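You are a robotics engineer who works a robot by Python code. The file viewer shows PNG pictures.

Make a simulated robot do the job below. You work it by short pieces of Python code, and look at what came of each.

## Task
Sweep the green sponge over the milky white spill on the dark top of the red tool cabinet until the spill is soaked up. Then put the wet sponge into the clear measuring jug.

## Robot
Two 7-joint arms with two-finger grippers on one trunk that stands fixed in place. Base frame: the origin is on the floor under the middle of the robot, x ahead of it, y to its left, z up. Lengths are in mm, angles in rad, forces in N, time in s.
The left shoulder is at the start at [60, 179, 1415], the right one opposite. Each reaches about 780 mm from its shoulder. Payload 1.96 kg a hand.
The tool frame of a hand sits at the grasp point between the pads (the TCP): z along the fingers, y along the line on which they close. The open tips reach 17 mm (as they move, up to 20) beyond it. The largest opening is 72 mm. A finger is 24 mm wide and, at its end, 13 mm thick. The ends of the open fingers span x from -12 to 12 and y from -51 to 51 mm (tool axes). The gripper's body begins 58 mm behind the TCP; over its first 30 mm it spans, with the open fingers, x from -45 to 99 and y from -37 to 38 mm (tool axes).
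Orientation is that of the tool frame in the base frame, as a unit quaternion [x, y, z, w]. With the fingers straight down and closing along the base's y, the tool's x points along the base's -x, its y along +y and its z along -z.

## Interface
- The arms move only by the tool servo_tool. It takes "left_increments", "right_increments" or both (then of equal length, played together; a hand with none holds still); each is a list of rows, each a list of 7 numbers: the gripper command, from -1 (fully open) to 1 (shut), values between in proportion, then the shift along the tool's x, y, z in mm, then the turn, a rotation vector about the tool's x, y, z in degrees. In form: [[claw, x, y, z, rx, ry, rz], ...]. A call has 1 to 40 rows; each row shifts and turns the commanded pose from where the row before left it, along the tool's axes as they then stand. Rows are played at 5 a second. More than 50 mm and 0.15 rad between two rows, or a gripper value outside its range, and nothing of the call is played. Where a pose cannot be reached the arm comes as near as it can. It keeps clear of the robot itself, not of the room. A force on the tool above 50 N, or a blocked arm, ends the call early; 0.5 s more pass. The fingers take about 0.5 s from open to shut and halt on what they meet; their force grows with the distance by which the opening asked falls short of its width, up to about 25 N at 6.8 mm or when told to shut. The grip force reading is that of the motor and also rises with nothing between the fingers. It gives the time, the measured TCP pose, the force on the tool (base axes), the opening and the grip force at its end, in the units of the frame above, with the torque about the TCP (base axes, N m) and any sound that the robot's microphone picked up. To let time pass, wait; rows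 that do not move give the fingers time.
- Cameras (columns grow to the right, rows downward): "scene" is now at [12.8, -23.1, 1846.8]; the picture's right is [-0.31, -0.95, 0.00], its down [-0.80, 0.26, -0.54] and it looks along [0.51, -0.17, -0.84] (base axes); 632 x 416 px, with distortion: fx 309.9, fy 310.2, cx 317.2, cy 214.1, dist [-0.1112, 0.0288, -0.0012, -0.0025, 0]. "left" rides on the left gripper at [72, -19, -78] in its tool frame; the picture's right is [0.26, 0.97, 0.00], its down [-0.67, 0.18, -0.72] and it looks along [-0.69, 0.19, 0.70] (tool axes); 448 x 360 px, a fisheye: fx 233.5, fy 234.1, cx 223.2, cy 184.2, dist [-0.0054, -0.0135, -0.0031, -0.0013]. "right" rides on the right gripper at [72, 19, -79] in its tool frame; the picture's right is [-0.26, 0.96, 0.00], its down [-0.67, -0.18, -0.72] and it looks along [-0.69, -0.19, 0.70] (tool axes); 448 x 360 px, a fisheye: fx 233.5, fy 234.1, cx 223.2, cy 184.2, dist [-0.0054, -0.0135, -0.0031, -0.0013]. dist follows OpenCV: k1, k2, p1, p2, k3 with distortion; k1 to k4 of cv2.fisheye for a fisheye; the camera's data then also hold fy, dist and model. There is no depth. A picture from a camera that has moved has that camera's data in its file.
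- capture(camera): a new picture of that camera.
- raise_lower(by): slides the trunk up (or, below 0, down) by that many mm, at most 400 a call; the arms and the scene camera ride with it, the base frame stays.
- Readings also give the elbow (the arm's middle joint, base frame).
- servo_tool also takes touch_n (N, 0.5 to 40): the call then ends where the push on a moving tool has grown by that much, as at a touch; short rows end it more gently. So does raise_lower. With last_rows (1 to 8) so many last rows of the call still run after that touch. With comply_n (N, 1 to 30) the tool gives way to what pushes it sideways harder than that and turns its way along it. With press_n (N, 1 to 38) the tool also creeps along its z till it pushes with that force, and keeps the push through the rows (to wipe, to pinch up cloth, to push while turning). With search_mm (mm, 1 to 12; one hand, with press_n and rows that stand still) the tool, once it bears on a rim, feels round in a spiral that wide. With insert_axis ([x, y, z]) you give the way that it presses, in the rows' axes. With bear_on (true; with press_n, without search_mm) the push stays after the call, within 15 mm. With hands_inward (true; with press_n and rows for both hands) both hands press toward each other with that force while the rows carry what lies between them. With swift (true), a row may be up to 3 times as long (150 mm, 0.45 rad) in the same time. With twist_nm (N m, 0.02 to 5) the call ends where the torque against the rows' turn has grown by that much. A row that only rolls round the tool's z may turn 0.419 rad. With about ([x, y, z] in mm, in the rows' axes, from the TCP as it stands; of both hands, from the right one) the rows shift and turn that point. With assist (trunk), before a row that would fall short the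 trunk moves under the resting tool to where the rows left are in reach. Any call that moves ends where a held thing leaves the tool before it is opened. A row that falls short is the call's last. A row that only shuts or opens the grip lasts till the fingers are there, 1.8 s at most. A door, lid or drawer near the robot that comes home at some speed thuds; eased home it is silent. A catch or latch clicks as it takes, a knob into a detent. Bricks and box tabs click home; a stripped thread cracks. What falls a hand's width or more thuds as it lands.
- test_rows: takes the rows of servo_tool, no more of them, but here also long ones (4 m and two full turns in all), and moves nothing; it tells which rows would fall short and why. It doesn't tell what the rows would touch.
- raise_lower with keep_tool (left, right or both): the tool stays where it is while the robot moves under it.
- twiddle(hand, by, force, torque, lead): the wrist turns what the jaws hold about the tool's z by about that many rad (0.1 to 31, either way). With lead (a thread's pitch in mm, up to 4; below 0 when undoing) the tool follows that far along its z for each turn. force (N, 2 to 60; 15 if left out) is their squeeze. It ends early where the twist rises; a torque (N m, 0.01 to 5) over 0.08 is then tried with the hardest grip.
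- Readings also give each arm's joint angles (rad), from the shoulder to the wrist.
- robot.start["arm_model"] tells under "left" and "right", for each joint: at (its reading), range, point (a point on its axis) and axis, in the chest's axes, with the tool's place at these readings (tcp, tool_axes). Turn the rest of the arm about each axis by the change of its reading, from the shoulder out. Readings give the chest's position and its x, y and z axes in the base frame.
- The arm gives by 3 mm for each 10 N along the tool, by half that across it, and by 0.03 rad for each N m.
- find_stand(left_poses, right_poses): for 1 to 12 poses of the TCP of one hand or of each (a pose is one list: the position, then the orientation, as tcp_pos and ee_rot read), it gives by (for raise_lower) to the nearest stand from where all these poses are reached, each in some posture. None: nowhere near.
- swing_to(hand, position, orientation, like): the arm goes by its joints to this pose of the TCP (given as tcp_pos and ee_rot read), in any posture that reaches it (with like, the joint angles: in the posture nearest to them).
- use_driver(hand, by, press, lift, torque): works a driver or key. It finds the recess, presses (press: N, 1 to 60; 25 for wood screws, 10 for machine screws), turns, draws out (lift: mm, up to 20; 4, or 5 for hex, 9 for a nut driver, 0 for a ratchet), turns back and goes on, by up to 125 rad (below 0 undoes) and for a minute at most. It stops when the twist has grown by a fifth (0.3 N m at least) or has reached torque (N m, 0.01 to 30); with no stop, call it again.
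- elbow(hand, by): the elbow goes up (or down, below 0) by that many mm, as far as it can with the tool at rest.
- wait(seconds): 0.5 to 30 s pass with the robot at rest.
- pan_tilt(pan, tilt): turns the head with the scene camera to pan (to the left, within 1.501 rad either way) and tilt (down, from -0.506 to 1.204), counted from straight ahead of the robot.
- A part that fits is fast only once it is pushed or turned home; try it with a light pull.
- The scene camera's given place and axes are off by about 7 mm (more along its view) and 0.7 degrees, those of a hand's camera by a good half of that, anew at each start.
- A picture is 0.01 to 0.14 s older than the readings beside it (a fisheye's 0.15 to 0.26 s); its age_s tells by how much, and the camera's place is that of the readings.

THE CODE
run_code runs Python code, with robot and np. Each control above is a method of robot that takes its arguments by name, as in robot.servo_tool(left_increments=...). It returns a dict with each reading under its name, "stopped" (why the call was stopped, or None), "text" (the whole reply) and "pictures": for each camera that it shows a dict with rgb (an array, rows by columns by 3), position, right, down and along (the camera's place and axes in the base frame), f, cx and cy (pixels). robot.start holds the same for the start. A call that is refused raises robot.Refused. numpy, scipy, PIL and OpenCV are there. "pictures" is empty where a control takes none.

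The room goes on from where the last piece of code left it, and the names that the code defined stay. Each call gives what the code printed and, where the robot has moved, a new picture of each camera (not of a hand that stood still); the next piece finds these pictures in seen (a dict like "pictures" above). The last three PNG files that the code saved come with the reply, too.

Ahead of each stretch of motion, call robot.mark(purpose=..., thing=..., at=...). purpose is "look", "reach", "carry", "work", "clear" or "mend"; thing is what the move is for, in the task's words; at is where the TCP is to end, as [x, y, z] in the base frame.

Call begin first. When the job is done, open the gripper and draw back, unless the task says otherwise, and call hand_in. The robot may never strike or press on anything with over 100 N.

Request:
begin()

```text
The code runs in /workdir/runs/start0.
time: 0.0
left_tcp_pos: [385.4, 239.7, 1504.9]
left_ee_rot: [0.001, 1.0, 0.0, 0.0]
left_wrist_force: [-0.7, 0.1, 0.3]
left_torque: [0.0, 0.05, 0.02]
left_gripper_width: 71.9
left_grasp_force: 0.2
left_joint angles: [-1.101, 0.841, -2.005, 1.733, -2.379, -1.773, 2.253]
left_elbow: [176.5, 18.9, 1604.5]
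right_tcp_pos: [370.4, -156.4, 1347.0]
right_ee_rot: [0.0, 1.0, 0.0, 0.001]
right_wrist_force: [-0.3, 0.2, -0.2]
right_torque: [0.03, 0.01, -0.01]
right_gripper_width: 71.9
right_grasp_force: 0.1
right_joint angles: [-0.016, -0.009, 0.052, 2.187, 0.0, 0.96, 0.07]
right_elbow: [92.0, -177.9, 1687.8]
trunk travel left (down, up): [-960.0, 30.0]
chest position: [1.0, -0.6, 1415.8]
chest axes: [[1.0, -0.0004, -0.0013], [0.0004, 1.0, 0.0002], [0.0013, -0.0002, 1.0]]
head pan, tilt: [-0.312, 1.002]
at 0 s; pictures: scene, right, left
```

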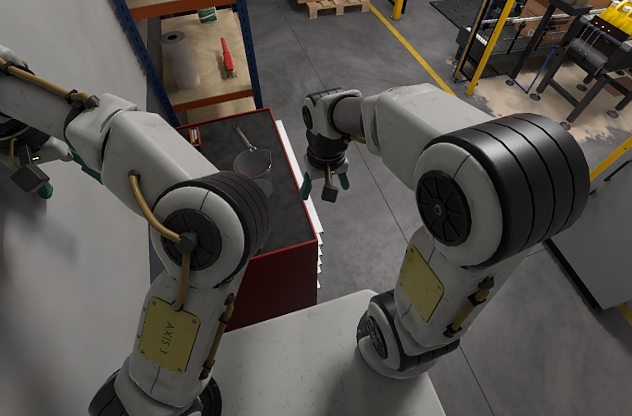

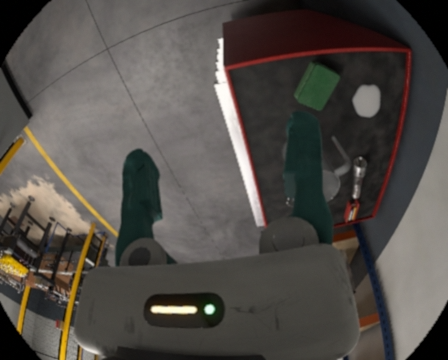

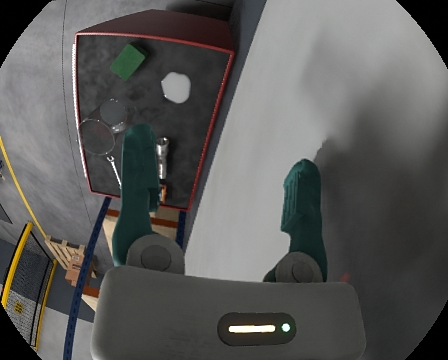

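```python
from PIL import Image
import cv2, json
S=robot.start
print(S.keys())
for k,p in S['pictures'].items():
    print(k,{a:b for a,b in p.items() if a!='rgb'})
    im=Image.fromarray(p['rgb'])
    im.save(f'start_{k}.png')
print(S['arm_model'])
def crop(p,box,s,name):
    im=Image.fromarray(p['rgb']).crop(box)
    im=im.resize((int(im.width*s),int(im.height*s)),Image.BICUBIC)
    im.save(name)
P=S['pictures']
crop(P['scene'],(140,80,360,300),4,'a.png')
crop(P['right'],(200,20,440,260),4,'b.png')
crop(P['left'],(50,10,270,230),4,'c.png')
```

```text
dict_keys(['stopped', 'text', 'time', 'left_tcp_pos', 'left_ee_rot', 'left_wrist_force', 'left_torque', 'left_gripper_width', 'left_grasp_force', 'left_joint angles', 'left_elbow', 'right_tcp_pos', 'right_ee_rot', 'right_wrist_force', 'right_torque', 'right_gripper_width', 'right_grasp_force', 'right_joint angles', 'right_elbow', 'trunk travel left (down, up)', 'chest position', 'chest axes', 'head pan, tilt', 'pictures', 'arm_model'])
scene {'position': array([  12.8,  -23.1, 1846.8]), 'right': array([-3.082e-01, -9.513e-01,  2.000e-04]), 'down': array([-0.802 ,  0.2597, -0.5379]), 'along': array([ 0.5116, -0.1659, -0.843 ]), 'f': 309.9, 'cx': 317.2, 'cy': 214.1, 'fy': 310.2, 'dist': array([-0.1112,  0.0288, -0.0012, -0.0025,  0.    ]), 'model': 'radial', 'age_s': 0.041}
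right {'position': array([ 298.2, -139.6, 1423.9]), 'right': array([2.645e-01, 9.644e-01, 9.000e-04]), 'down': array([ 0.6722, -0.1851,  0.7168]), 'along': array([ 0.6915, -0.189 , -0.6973]), 'f': 233.5, 'cx': 223.2, 'cy': 184.2, 'fy': 234.1, 'dist': array([-0.0054, -0.0135, -0.0031, -0.0013]), 'model': 'fisheye', 'age_s': 0.219}
left {'position': array([ 314.4,  221.4, 1583.4]), 'right': array([-2.601e-01,  9.656e-01,  3.000e-04]), 'down': array([0.6726, 0.181 , 0.7175]), 'along': array([ 0.6928,  0.1868, -0.6965]), 'f': 233.5, 'cx': 223.2, 'cy': 184.2, 'fy': 234.1, 'dist': array([-0.0054, -0.0135, -0.0031, -0.0013]), 'model': 'fisheye', 'age_s': 0.224}
{'left': {'at': [-1.102, 0.8416, -2.00503, 1.73241, -2.37836, -1.77378, 2.25392], 'range': [[-2.25147, 2.25147], [-0.31416, 2.70526], [-2.56563, 2.56563], [0.03491, 2.56563], [-2.86234, 2.86234], [-2.00713, 0.95993], [-3.00197, 3.00197]], 'point': [[58.3, 178.8, -99.6], [58.1, 178.8, 0.4], [85.3, 125.0, 54.4], [172.4, 22.1, 191.3], [249.7, 79.1, 236.2], [381.5, 240.5, 279.4], [381.7, 240.5, 209.4]], 'axis': [[-0.0013, 0.0002, 1.0], [0.8921, 0.4518, 0.0011], [-0.336, 0.6651, -0.6669], [-0.6493, 0.3493, 0.6756], [-0.6193, -0.7584, -0.2032], [0.7743, -0.6328, 0.0018], [-0.0024, -0.0001, 1.0]], 'slides': [False, False, False, False, False, False, False], 'tcp': [382.0, 240.5, 91.4], 'tool_axes': [[-1.0, 0.0021, -0.0024], [0.0021, 1.0, 0.0001], [0.0024, 0.0001, -1.0]]}, 'right': {'at': [-0.01658, -0.00873, 0.05271, 2.1869, 0.00052, 0.95993, 0.06929], 'range': [[-2.25147, 2.25147], [-0.31416, 2.70526], [-2.56563, 2.56563], [0.03491, 2.56563], [-2.86234, 2.86234], [-2.00713, 0.95993], [-3.00197, 3.00197]], 'point': [[58.3, -178.3, -99.5], [58.1, -178.3, 0.5], [57.3, -178.3, 81.5], [89.9, -175.9, 270.8], [191.7, -168.8, 242.1],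 [366.2, -156.8, 120.8], [366.6, -156.9, 50.8]], 'axis': [[0.0013, -0.0002, -1.0], [-0.0165, 0.9999, -0.0002], [-0.0101, 0.0, 0.9999], [-0.0691, 0.9976, -0.0007], [0.8199, 0.0564, -0.5697], [-0.0688, 0.9976, -0.0004], [0.0048, 0.0, -1.0]], 'slides': [False, False, False, False, False, False, False], 'tcp': [367.1, -156.9, -67.2], 'tool_axes': [[-1.0, 0.0004, -0.0048], [0.0004, 1.0, 0.0], [0.0048, 0.0, -1.0]]}}
at 0 s; pictures: a.png, b.png, c.png
```

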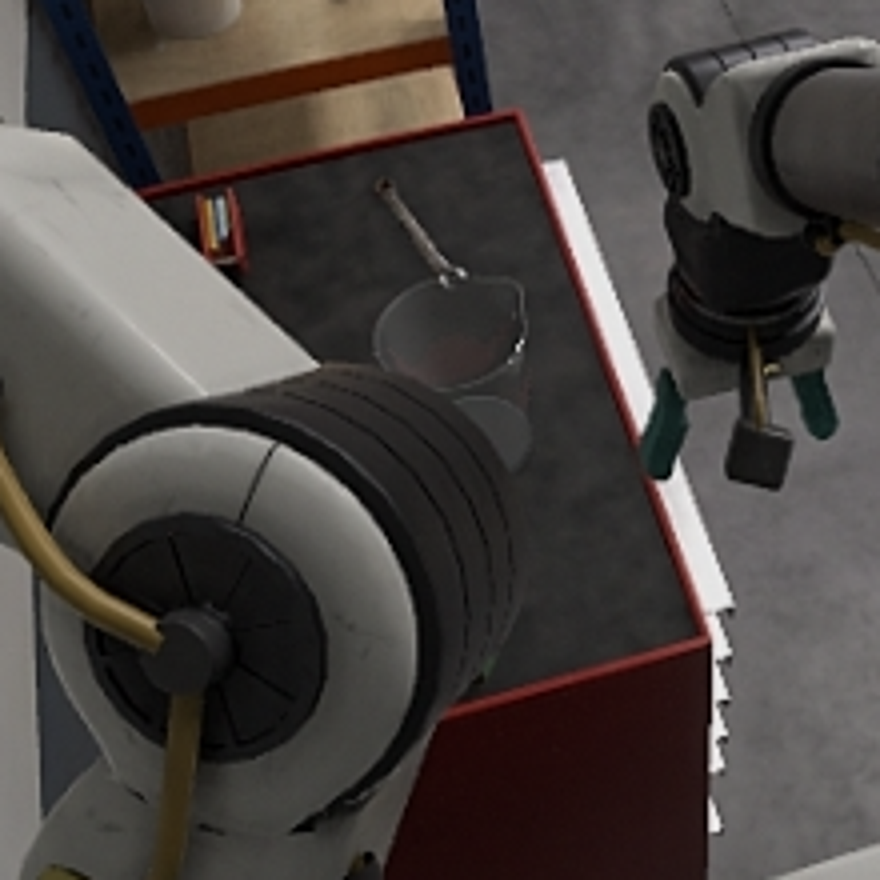

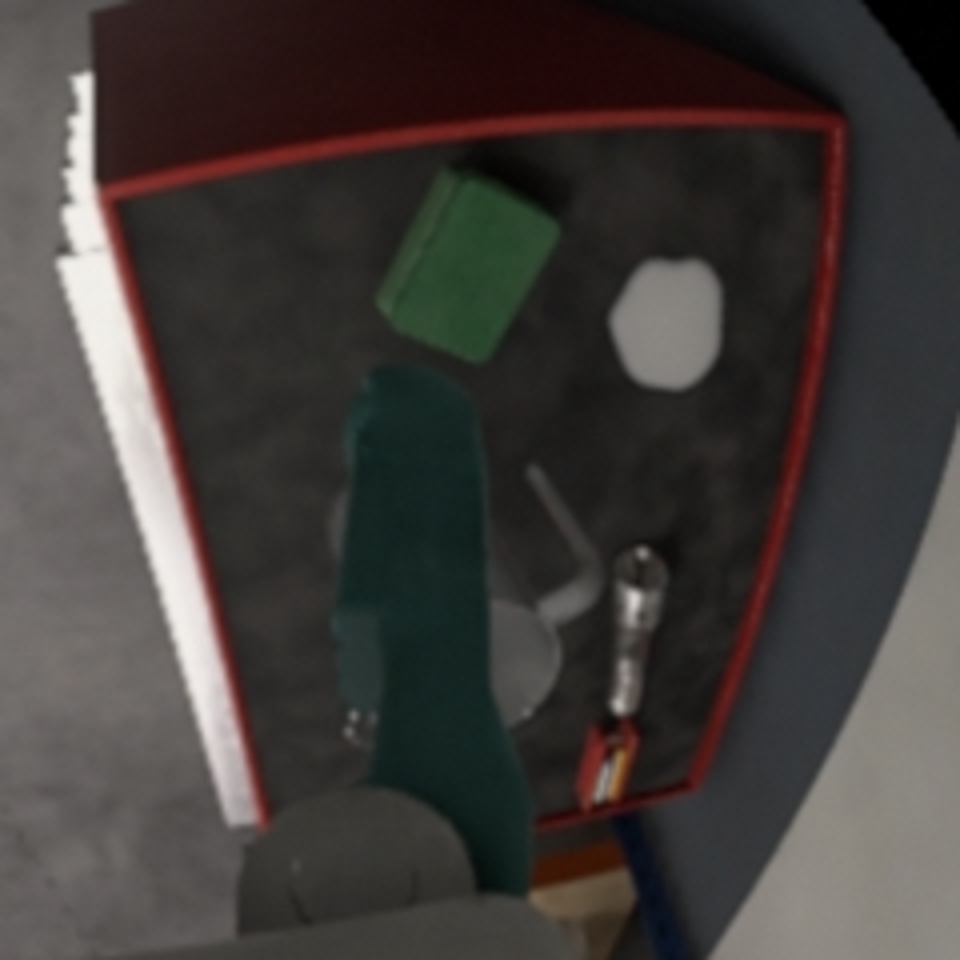

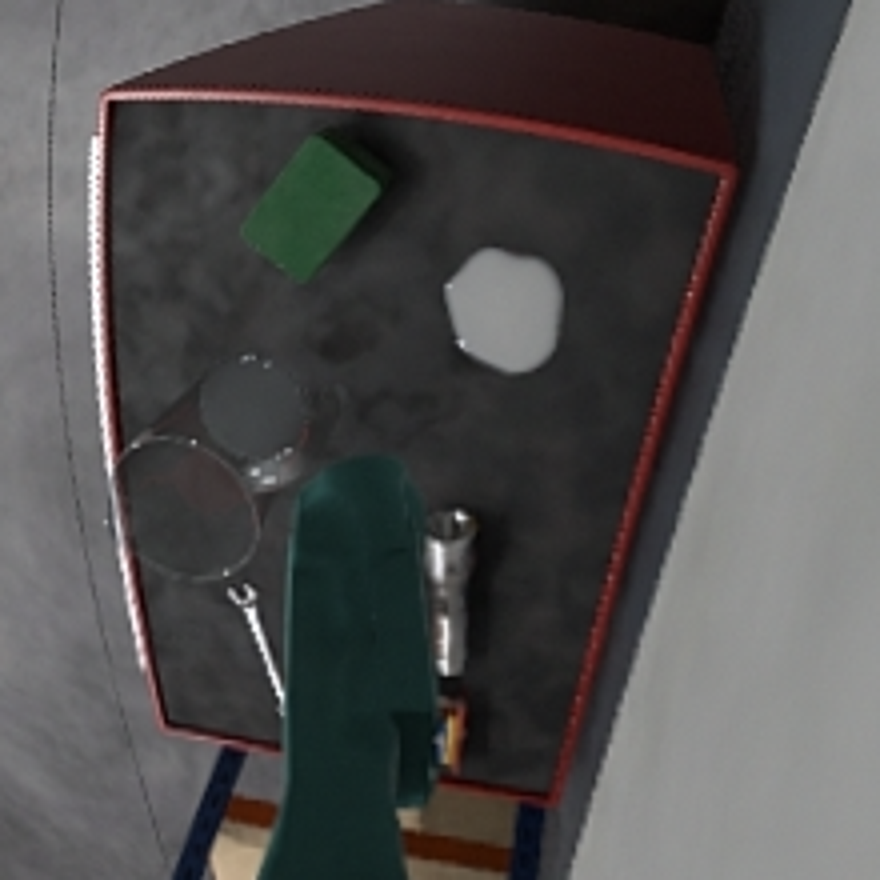

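```python
from scipy.spatial.transform import Rotation as R
from scipy.optimize import least_squares
def Kof(p): return np.array([[p['f'],0,p['cx']],[0,p['fy'],p['cy']],[0,0,1.]])
def Rof(p): return np.stack([p['right'],p['down'],p['along']],1)
def ray(p,uv):
    uv=np.array(uv,float).reshape(-1,1,2)
    if p['model']=='fisheye':
        n=cv2.fisheye.undistortPoints(uv,Kof(p),np.array(p['dist'],float))
    else:
        n=cv2.undistortPointsIter(uv,Kof(p),np.array(p['dist'],float),None,None,(3,100,1e-9))
    n=n.reshape(-1,2)
    d=np.c_[n,np.ones(len(n))]@Rof(p).T
    return d/np.linalg.norm(d,axis=1,keepdims=True)
def proj(p,X):
    X=np.array(X,float).reshape(-1,3)
    c=(X-p['position'])@Rof(p)
    if p['model']=='fisheye':
        r=np.hypot(c[:,0],c[:,1]); th=np.arctan2(r,c[:,2]); k=p['dist']
        td=th*(1+k[0]*th**2+k[1]*th**4+k[2]*th**6+k[3]*th**8)
        s=td/np.maximum(r,1e-9)
        return np.c_[p['f']*c[:,0]*s+p['cx'],p['fy']*c[:,1]*s+p['cy']]
    x=c[:,0]/c[:,2];y=c[:,1]/c[:,2];k1,k2,p1,p2,k3=p['dist'];r2=x*x+y*y
    f=1+k1*r2+k2*r2**2+k3*r2**3
    xd=x*f+2*p1*x*y+p2*(r2+2*x*x);yd=y*f+p1*(r2+2*y*y)+2*p2*x*y
    return np.c_[p['f']*xd+p['cx'],p['fy']*yd+p['cy']]
def tri(obs):
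    A=np.zeros((3,3));b=np.zeros(3)
    for p,uv in obs:
        d=ray(p,uv)[0];M=np.eye(3)-np.outer(d,d);A+=M;b+=M@p['position']
    X=np.linalg.solve(A,b)
    return X.round(1),[ (proj(p,X)[0]-uv).round(1) for p,uv in obs]
def onz(p,uv,z):
    d=ray(p,uv);t=(z-p['position'][2])/d[:,2]
    return p['position']+d*t[:,None]
def c2(box,s): return lambda u,v: np.array([box[0]+u/s-0.5,box[1]+v/s-0.5])
sa=c2((140,80),4);sb=c2((200,20),4);sc=c2((50,10),4)
Ps,Pr,Pl=P['scene'],P['right'],P['left']
print('near right',tri([(Ps,sa(706,640)),(Pr,sb(108,192)),(Pl,sc(105,95))]))
print('far right',tri([(Ps,sa(520,114)),(Pl,sc(163,730))]))
print('near left',tri([(Pr,sb(840,122)),(Pl,sc(733,170))]))
print('far left',tri([(Pr,sb(698,790)),(Pl,sc(555,803))]))
for a,b in [((478,178),(318,135)),((560,228),(382,186)),((484,362),(303,282)),((392,320),(240,232))]:
    print('sponge',tri([(Pr,sb(*a)),(Pl,sc(*b))]))
print('spill',tri([(Pr,sb(668,322)),(Pl,sc(506,309))]))
print('wrench',tri([(Ps,sa(452,276)),(Pl,sc(241,594))]))
print('jug rim',tri([(Ps,sa(450,333)),(Pl,sc(187,508))]))
print('jug bottom',tri([(Ps,sa(475,438)),(Pl,sc(254,408))]))
```

```text
near right (array([ 445.1, -165.1,  974.2]), [array([1.7, 1.7]), array([3.8, 4.5]), array([-0.2, -1.3])])
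far right (array([1117.6, -165.6,  978.3]), [array([0.1, 0.5]), array([-0.1,  0.4])])
near left (array([447.2, 285.5, 951.2]), [array([0.1, 2.1]), array([ 0.7, -1.8])])
far left (array([1130.9,  285.4,  953. ]), [array([-0.2,  1.6]), array([ 0.7, -1.4])])
sponge (array([465.7,  13.1, 981.5]), [array([0.2, 3. ]), array([ 0.8, -2.2])])
sponge (array([500. ,  60.7, 975.9]), [array([0. , 2.2]), array([ 0.7, -1.7])])
sponge (array([577.6,  11.1, 976.9]), [array([-0. ,  2.7]), array([ 0.8, -2. ])])
sponge (array([543.4, -40.6, 975.8]), [array([0.1, 3.3]), array([ 0.9, -2.3])])
spill (array([590.1, 156.2, 939.1]), [array([-0. ,  2.5]), array([ 0.9, -2. ])])
wrench (array([893.4, -47.7, 982.7]), [array([0.1, 1.1]), array([-0.4,  1.1])])
jug rim (array([ 705.2,  -30.1, 1106.5]), [array([0.1, 1.3]), array([-0.6,  1.4])])
jug bottom (array([696.4, -28. , 981.8]), [array([-0.1,  1. ]), array([-0.5,  1. ])])
at 0 s; pictures: none, as the robot has not moved
```

```python
obs={'nr':[('scene',sa(706,640)),('right',sb(108,192)),('left',sc(105,95))],
'fr':[('scene',sa(520,114)),('left',sc(163,730))],
'nl':[('right',sb(840,122)),('left',sc(733,170))],
'fl':[('right',sb(698,790)),('left',sc(555,803))],
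's0':[('right',sb(478,178)),('left',sc(318,135))],
's1':[('right',sb(560,228)),('left',sc(382,186))],
's2':[('right',sb(484,362)),('left',sc(303,282))],
's3':[('right',sb(392,320)),('left',sc(240,232))],
'sp':[('right',sb(668,322)),('left',sc(506,309))],
'wr':[('scene',sa(452,276)),('left',sc(241,594)),('right',sb(360,728))],
'jr':[('scene',sa(450,333)),('left',sc(187,508))],
'so':[('right',sb(641,570)),('left',sc(452,526))],
}
names=list(obs);cams=['scene','right','left']
def adj(p,v):
    q=dict(p);M=R.from_rotvec(v[:3]).as_matrix()
    for k in('right','down','along'): q[k]=M@p[k]
    q['position']=p['position']+v[3:6];return q
X0=np.array([tri([(P[c],uv) for c,uv in obs[n]])[0] for n in names])
def res(x):
    C={c:adj(P[c],x[6*i:6*i+6]) for i,c in enumerate(cams)}
    X=dict(zip(names,x[18:].reshape(-1,3)));r=[]
    for n in names:
        for c,uv in obs[n]: r+=list((proj(C[c],X[n])[0]-uv)/0.6)
    for i,c in enumerate(cams):
        s=(0.008,5) if c=='scene' else (0.007,3)
        r+=list(x[6*i:6*i+3]/s[0])+list(x[6*i+3:6*i+6]/s[1])
    for n in('fr','nl','fl'): r.append((X[n][2]-X['nr'][2])/1.)
    for n in('s1','s2','s3'): r.append((X[n][2]-X['s0'][2])/1.)
    r.append((X['wr'][2]-X['sp'][2]-4)/2)
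    return np.array(r)
o=least_squares(res,np.r_[np.zeros(18),X0.ravel()],x_scale='jac')
np.set_printoptions(suppress=True,precision=3,linewidth=150)
print(o.cost,o.x[:18].reshape(3,6))
for n,X in zip(names,o.x[18:].reshape(-1,3)): print(n,X.round(1))
C={c:adj(P[c],o.x[6*i:6*i+6]) for i,c in enumerate(cams)}
def topview(p,z,xr,yr,s,grid=50):
    xs=np.arange(xr[1],xr[0],-1/s);ys=np.arange(yr[1],yr[0],-1/s)
    XX,YY=np.meshgrid(xs,ys,indexing='ij')
    uv=proj(p,np.c_[XX.ravel(),YY.ravel(),np.full(XX.size,z)]).astype(np.float32).reshape(*XX.shape,2)
    im=cv2.remap(np.ascontiguousarray(p['rgb']),uv[...,0],uv[...,1],cv2.INTER_CUBIC)
    im=(255*(im/255.)**0.7).astype(np.uint8)
    if grid:
        for x in range(int(np.ceil(xr[0]/grid))*grid,xr[1],grid):
            for y in range(int(np.ceil(yr[0]/grid))*grid,yr[1],grid):
                cv2.drawMarker(im,(int((yr[1]-y)*s),int((xr[1]-x)*s)),(255,255,0),cv2.MARKER_CROSS,6)
            cv2.putText(im,str(x),(2,int((xr[1]-x)*s)),0,0.4,(255,255,0))
        for y in range(int(np.ceil(yr[0]/grid))*grid,yr[1],grid):
            cv2.putText(im,str(y),(int((yr[1]-y)*s),12),0,0.4,(255,255,0))
    return im
Image.fromarray(topview(C['left'],955,(420,900),(-200,320),1.8)).save('a.png')
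Image.fromarray(topview(C['right'],955,(420,900),(-200,320),1.8)).save('b.png')
crop(P['scene'],(0,0,320,416),2.4,'c.png')
```

```text
26.80638578099661 [[-0.005  0.006 -0.01  -4.008 -0.625 -4.462]
 [ 0.004 -0.004  0.005  4.51  -0.57   1.505]
 [-0.002  0.004 -0.005 -3.067  0.795  0.101]]
nr [ 444.3 -169.9  963.8]
fr [1120.1 -180.   963.6]
nl [443.8 281.7 963.4]
fl [1114.4  280.9  964.1]
s0 [463.7  13.7 987.2]
s1 [496.   60.3 986.9]
s2 [572.1  11.6 987.2]
s3 [537.9 -39.4 987.1]
sp [587.5 155.8 944.2]
wr [917.8 -69.1 946.4]
jr [ 712.9  -42.  1084. ]
so [767.2 140.9 977.4]
at 0 s; pictures: a.png, b.png, c.png
```

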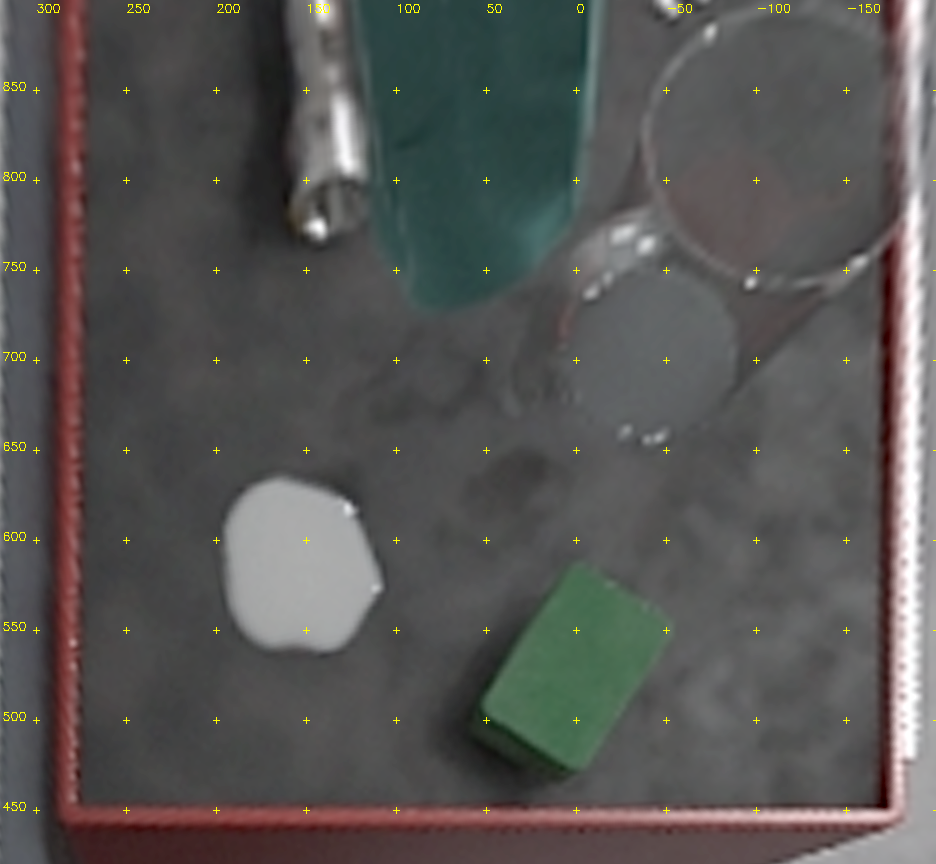

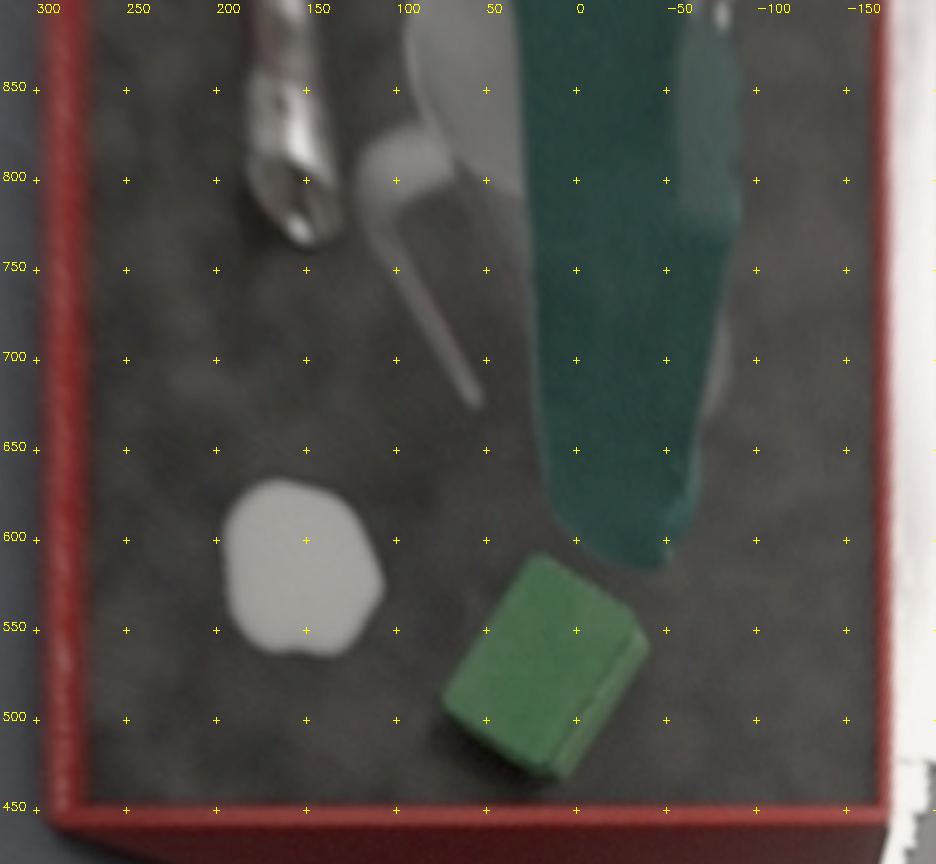

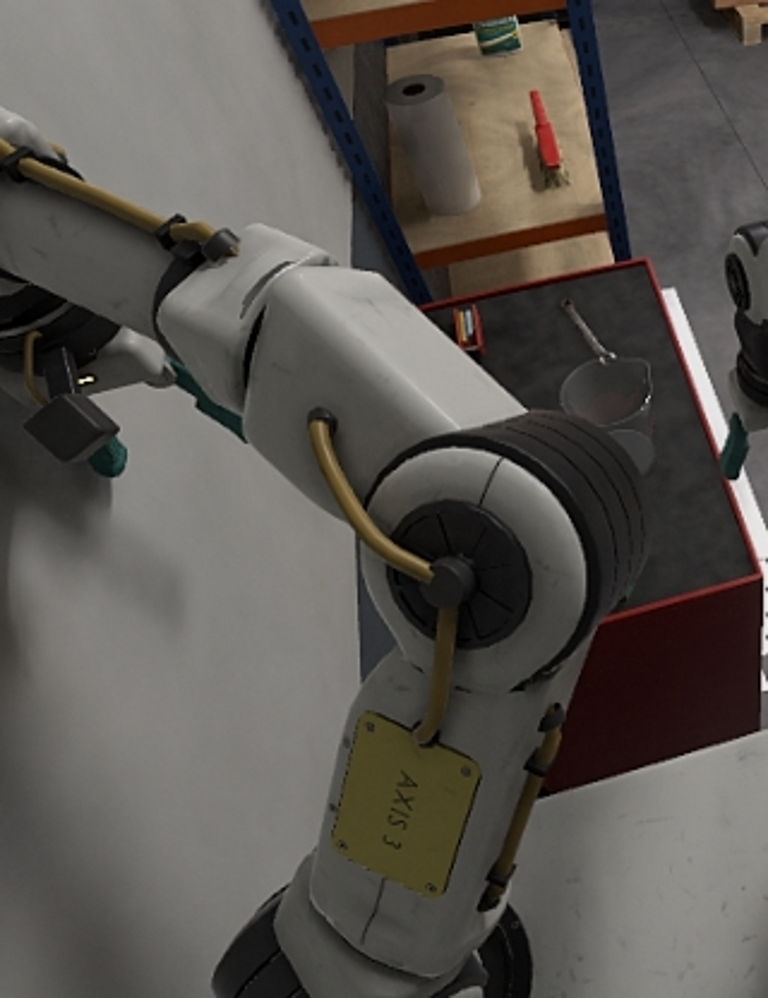

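```python
sd=c2((0,0),2.4)
L=[(C['right'],sb(955,440)),(C['right'],sb(710,955)),(C['left'],sc(850,5)),(C['left'],sc(570,875)),(C['scene'],sd(352,230)),(C['scene'],sd(360,640))]
A=[];b=[]
for p,uv in L:
    d=ray(p,uv)[0];n=np.array([d[2],-d[1]]);n/=np.linalg.norm(n);A.append(n);b.append(n@p['position'][1:])
s=np.linalg.lstsq(np.array(A),np.array(b),rcond=None)[0];print('wall band y,z',s,np.array(A)@s-b)
R0=R.from_quat([0,1,0,0])
def ori(yaw,tilt,flip=False):
    # fingers lean forward (along azimuth yaw) by tilt degrees
    r=R.from_euler('z',yaw,degrees=True)*R.from_euler('y',-tilt,degrees=True)*R0
    return r*R.from_euler('z',180,degrees=True) if flip else r
def pose(p,r): return [float(v) for v in list(p)+list(r.as_quat())]
for h in('left','right'):
  for t in(0,20,35,50):
    for nm,p,y in[('sponge',(518,11,975),-34),('spill',(600,155,975),0 if h=='left' else 30),('jug',(708,-40,1070),-19 if h=='left' else 12)]:
        r=robot.find_stand(**{h+'_poses':[pose(p,ori(y,t))]})
        print(h,t,nm,r['text'][:200])
```

```text
wall band y,z [ 295.64  1092.866] [ 2.597 -0.285  4.494  0.43  -6.128 -0.653]
left 0 sponge by: -200.0
left 0 spill by: -200.0
left 0 jug by: None
left 20 sponge by: -100.0
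left 20 spill by: -200.0
left 20 jug by: None
left 35 sponge by: -100.0
left 35 spill by: -100.0
left 35 jug by: None
left 50 sponge by: 0.0
left 50 spill by: -100.0
left 50 jug by: -200.0
right 0 sponge by: -200.0
right 0 spill by: None
right 0 jug by: None
right 20 sponge by: -200.0
right 20 spill by: None
right 20 jug by: None
right 35 sponge by: -200.0
right 35 spill by: -300.0
right 35 jug by: -200.0
right 50 sponge by: -200.0
right 50 spill by: -200.0
right 50 jug by: -200.0
at 0 s; pictures: scene
```

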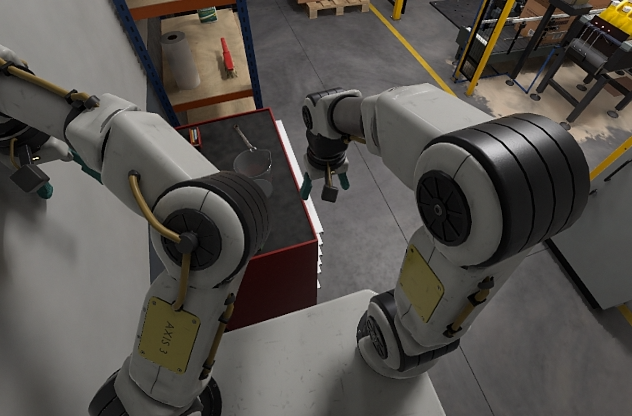

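```python
from scipy.spatial.transform import Slerp
from scipy.interpolate import CubicSpline
last=S
def cur(r=None,h='left'):
    r=r or last
    return np.array(r[h+'_tcp_pos'],float),R.from_quat(r[h+'_ee_rot'])
def rows_from(p0,r0,poses,claw):
    rows=[];p,r=np.array(p0,float),r0
    for i,(q,s) in enumerate(poses):
        c=claw[i] if np.ndim(claw) else claw
        rows.append([float(c)]+[float(v) for v in r.inv().apply(np.array(q)-p)]+[float(v) for v in (r.inv()*s).as_rotvec(degrees=True)])
        p,r=np.array(q,float),s
    return rows
def ease(n):
    u=np.arange(1,n+1)/n
    return 0.25*u+0.75*(3*u**2-2*u**3)
def line(p0,r0,p1,r1,n):
    sl=Slerp([0,1],R.concatenate([r0,r1]))
    return [(p0+(np.array(p1)-p0)*u,sl(min(u,1))) for u in ease(n)]
p0,r0=cur()
dz=np.array([0,0,240.])
W=[((524,6,1060),ori(-33,0)),((526,5,972),ori(-33,0)),((550,90,972),ori(-28,0)),((620,205,972),ori(-28,0)),((590,150,972),ori(-28,0)),((620,100,1140),ori(-22,30)),((708,-40,1170),ori(-19,60)),((708,-40,1085),ori(-19,60))]
rows=rows_from(p0,r0,[(np.array(p)+dz,r) for p,r in W],-1)
print(robot.test_rows(left_increments=rows)['text'])
```

```text
every row is in reach
at 0 s; pictures: scene
```

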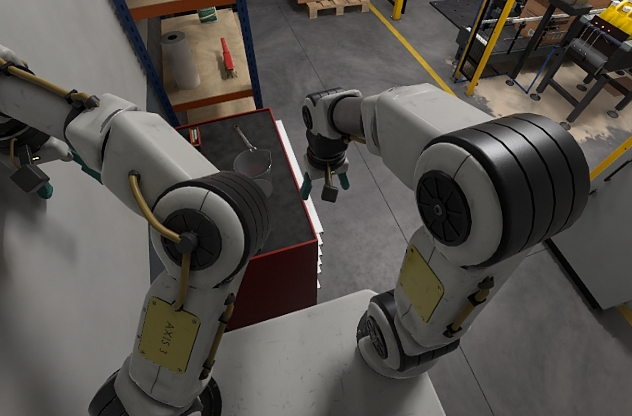

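```python
def show(r):
    global last
    last=r
    for k in('stopped','time','left_tcp_pos','left_ee_rot','left_wrist_force','left_torque','left_gripper_width','left_grasp_force','left_joint angles','left_elbow','chest position'): print(k,r.get(k))
    for l in r['text'].splitlines():
        if 'sound' in l.lower() or 'heard' in l.lower(): print(l)
p0,r0=cur()
rows=rows_from(p0,r0,line(p0,r0,(524,6,1300),ori(-33,0),11),-1)
t=robot.test_rows(left_increments=rows)['text'];print(t)
if 'every row' in t:
    robot.mark(purpose='reach',thing='green sponge',at=[524,6,1300])
    r=robot.servo_tool(left_increments=rows);show(r)
```

```text
every row is in reach
stopped None
time 3.5
left_tcp_pos [525.1, 7.4, 1301.7]
left_ee_rot [0.284, 0.959, 0.001, -0.001]
left_wrist_force [0.2, -0.2, 0.4]
left_torque [0.04, 0.0, -0.01]
left_gripper_width 71.9
left_grasp_force 0.0
left_joint angles [-1.08, 1.213, -1.395, 1.354, -1.962, -1.485, 2.34]
left_elbow [209.5, -31.9, 1503.6]
chest position [2.0, -1.3, 1414.5]
at 4 s; pictures: scene, left
```

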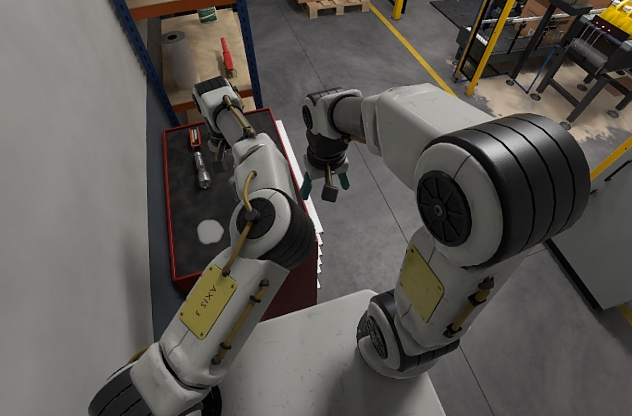

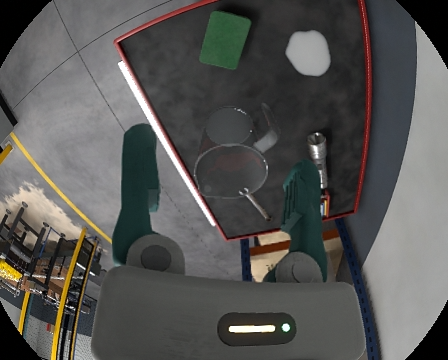

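```python
V1=dict(seen)
print({a:b for a,b in V1['left'].items() if a!='rgb'})
def cropg(p,box,s,name,g=0.7):
    im=Image.fromarray((255*(p['rgb']/255.)**g).astype(np.uint8)).crop(box)
    im.resize((int(im.width*s),int(im.height*s)),Image.BICUBIC).save(name)
cropg(V1['left'],(105,0,385,250),4,'a.png')
cropg(V1['scene'],(130,90,350,310),4,'b.png')
Image.fromarray(topview(V1['left'],987,(420,700),(-100,250),2.5)).save('c.png')
```

```text
{'position': array([ 454.1,   30.8, 1380.7]), 'right': array([0.307, 0.952, 0.004]), 'down': array([ 0.667, -0.218,  0.712]), 'along': array([ 0.678, -0.216, -0.702]), 'f': 233.5, 'cx': 223.2, 'cy': 184.2, 'fy': 234.1, 'dist': array([-0.005, -0.013, -0.003, -0.001]), 'model': 'fisheye', 'age_s': 0.227}
at 4 s; pictures: a.png, b.png, c.png
```

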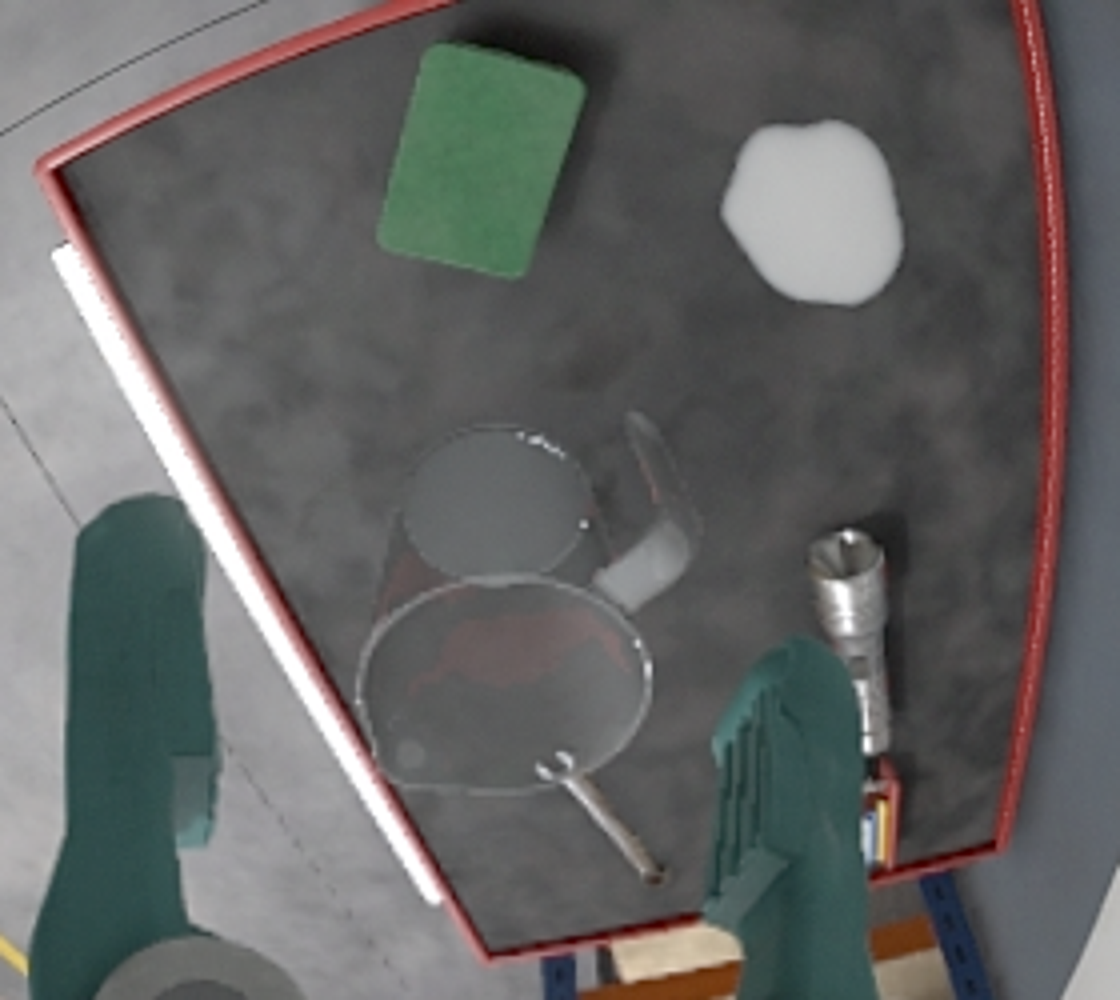

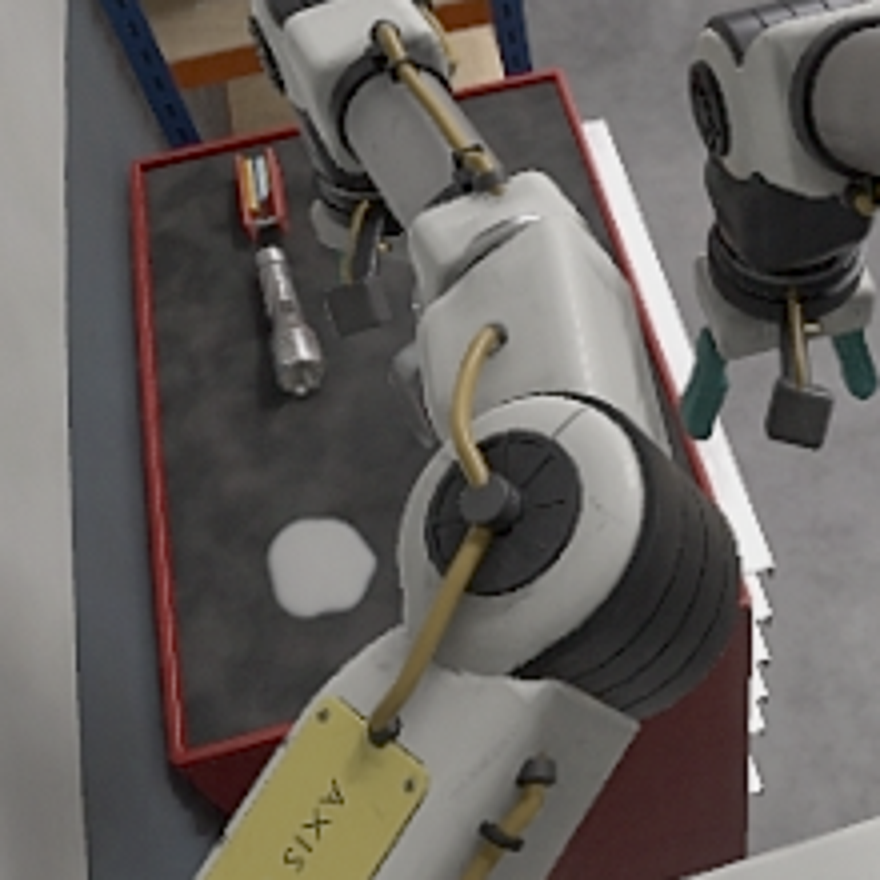

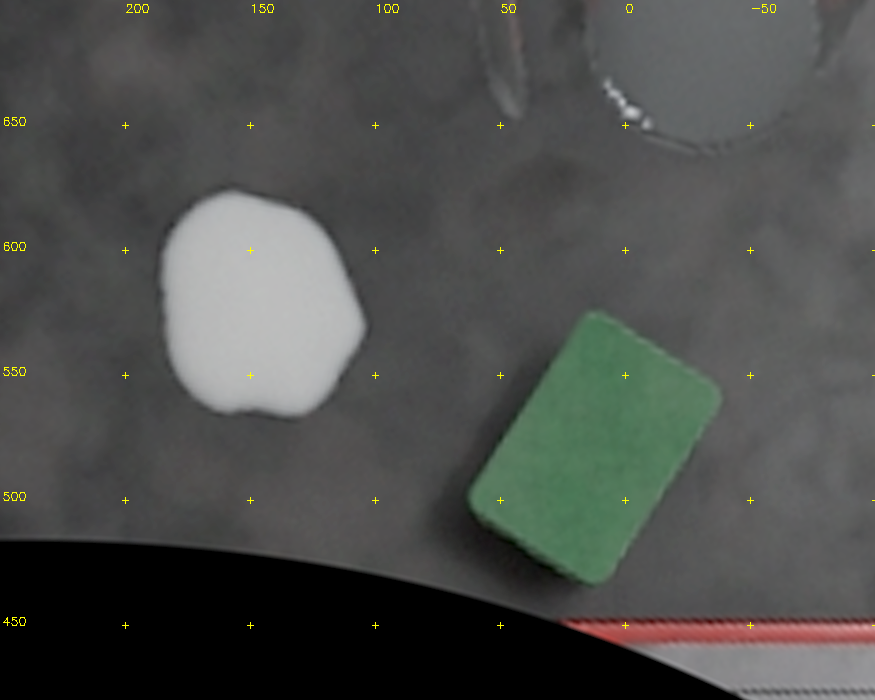

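```python
robot.mark(purpose='reach',thing='green sponge',at=[525,7,1062])
r=robot.raise_lower(by=-240);show(r)
```

```text
stopped None
time 7.1
left_tcp_pos [523.8, 8.1, 1060.5]
left_ee_rot [0.284, 0.959, 0.001, -0.002]
left_wrist_force [-0.7, 0.2, -0.8]
left_torque [0.03, 0.01, 0.01]
left_gripper_width 71.9
left_grasp_force 0.0
left_joint angles [-1.079, 1.206, -1.388, 1.353, -1.972, -1.482, 2.344]
left_elbow [208.1, -27.1, 1269.5]
chest position [2.3, -1.1, 1174.2]
at 7 s; pictures: scene, right, left
```

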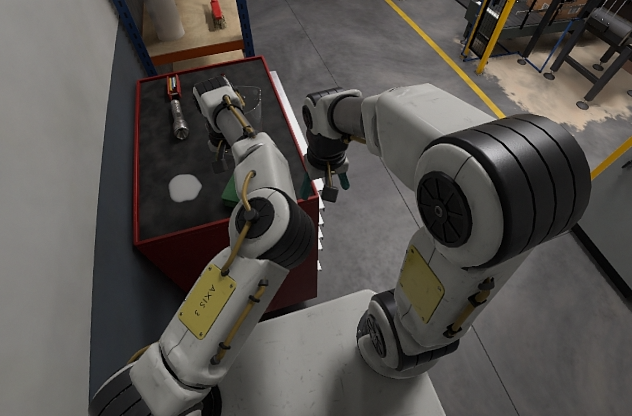

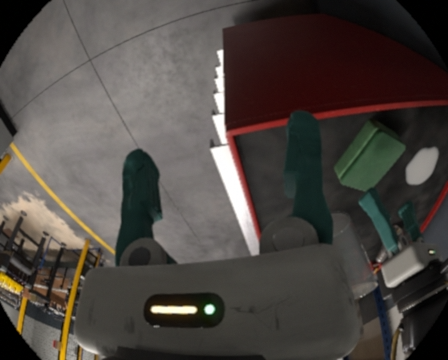

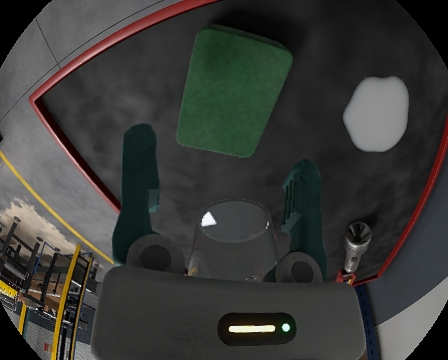

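```python
V2=dict(seen)
cropg(V2['left'],(160,0,440,290),3.6,'a.png')
cropg(V2['right'],(268,90,448,330),4.5,'b.png')
cropg(V2['scene'],(120,40,340,260),4,'c.png')
```

```text
at 7 s; pictures: a.png, b.png, c.png
```

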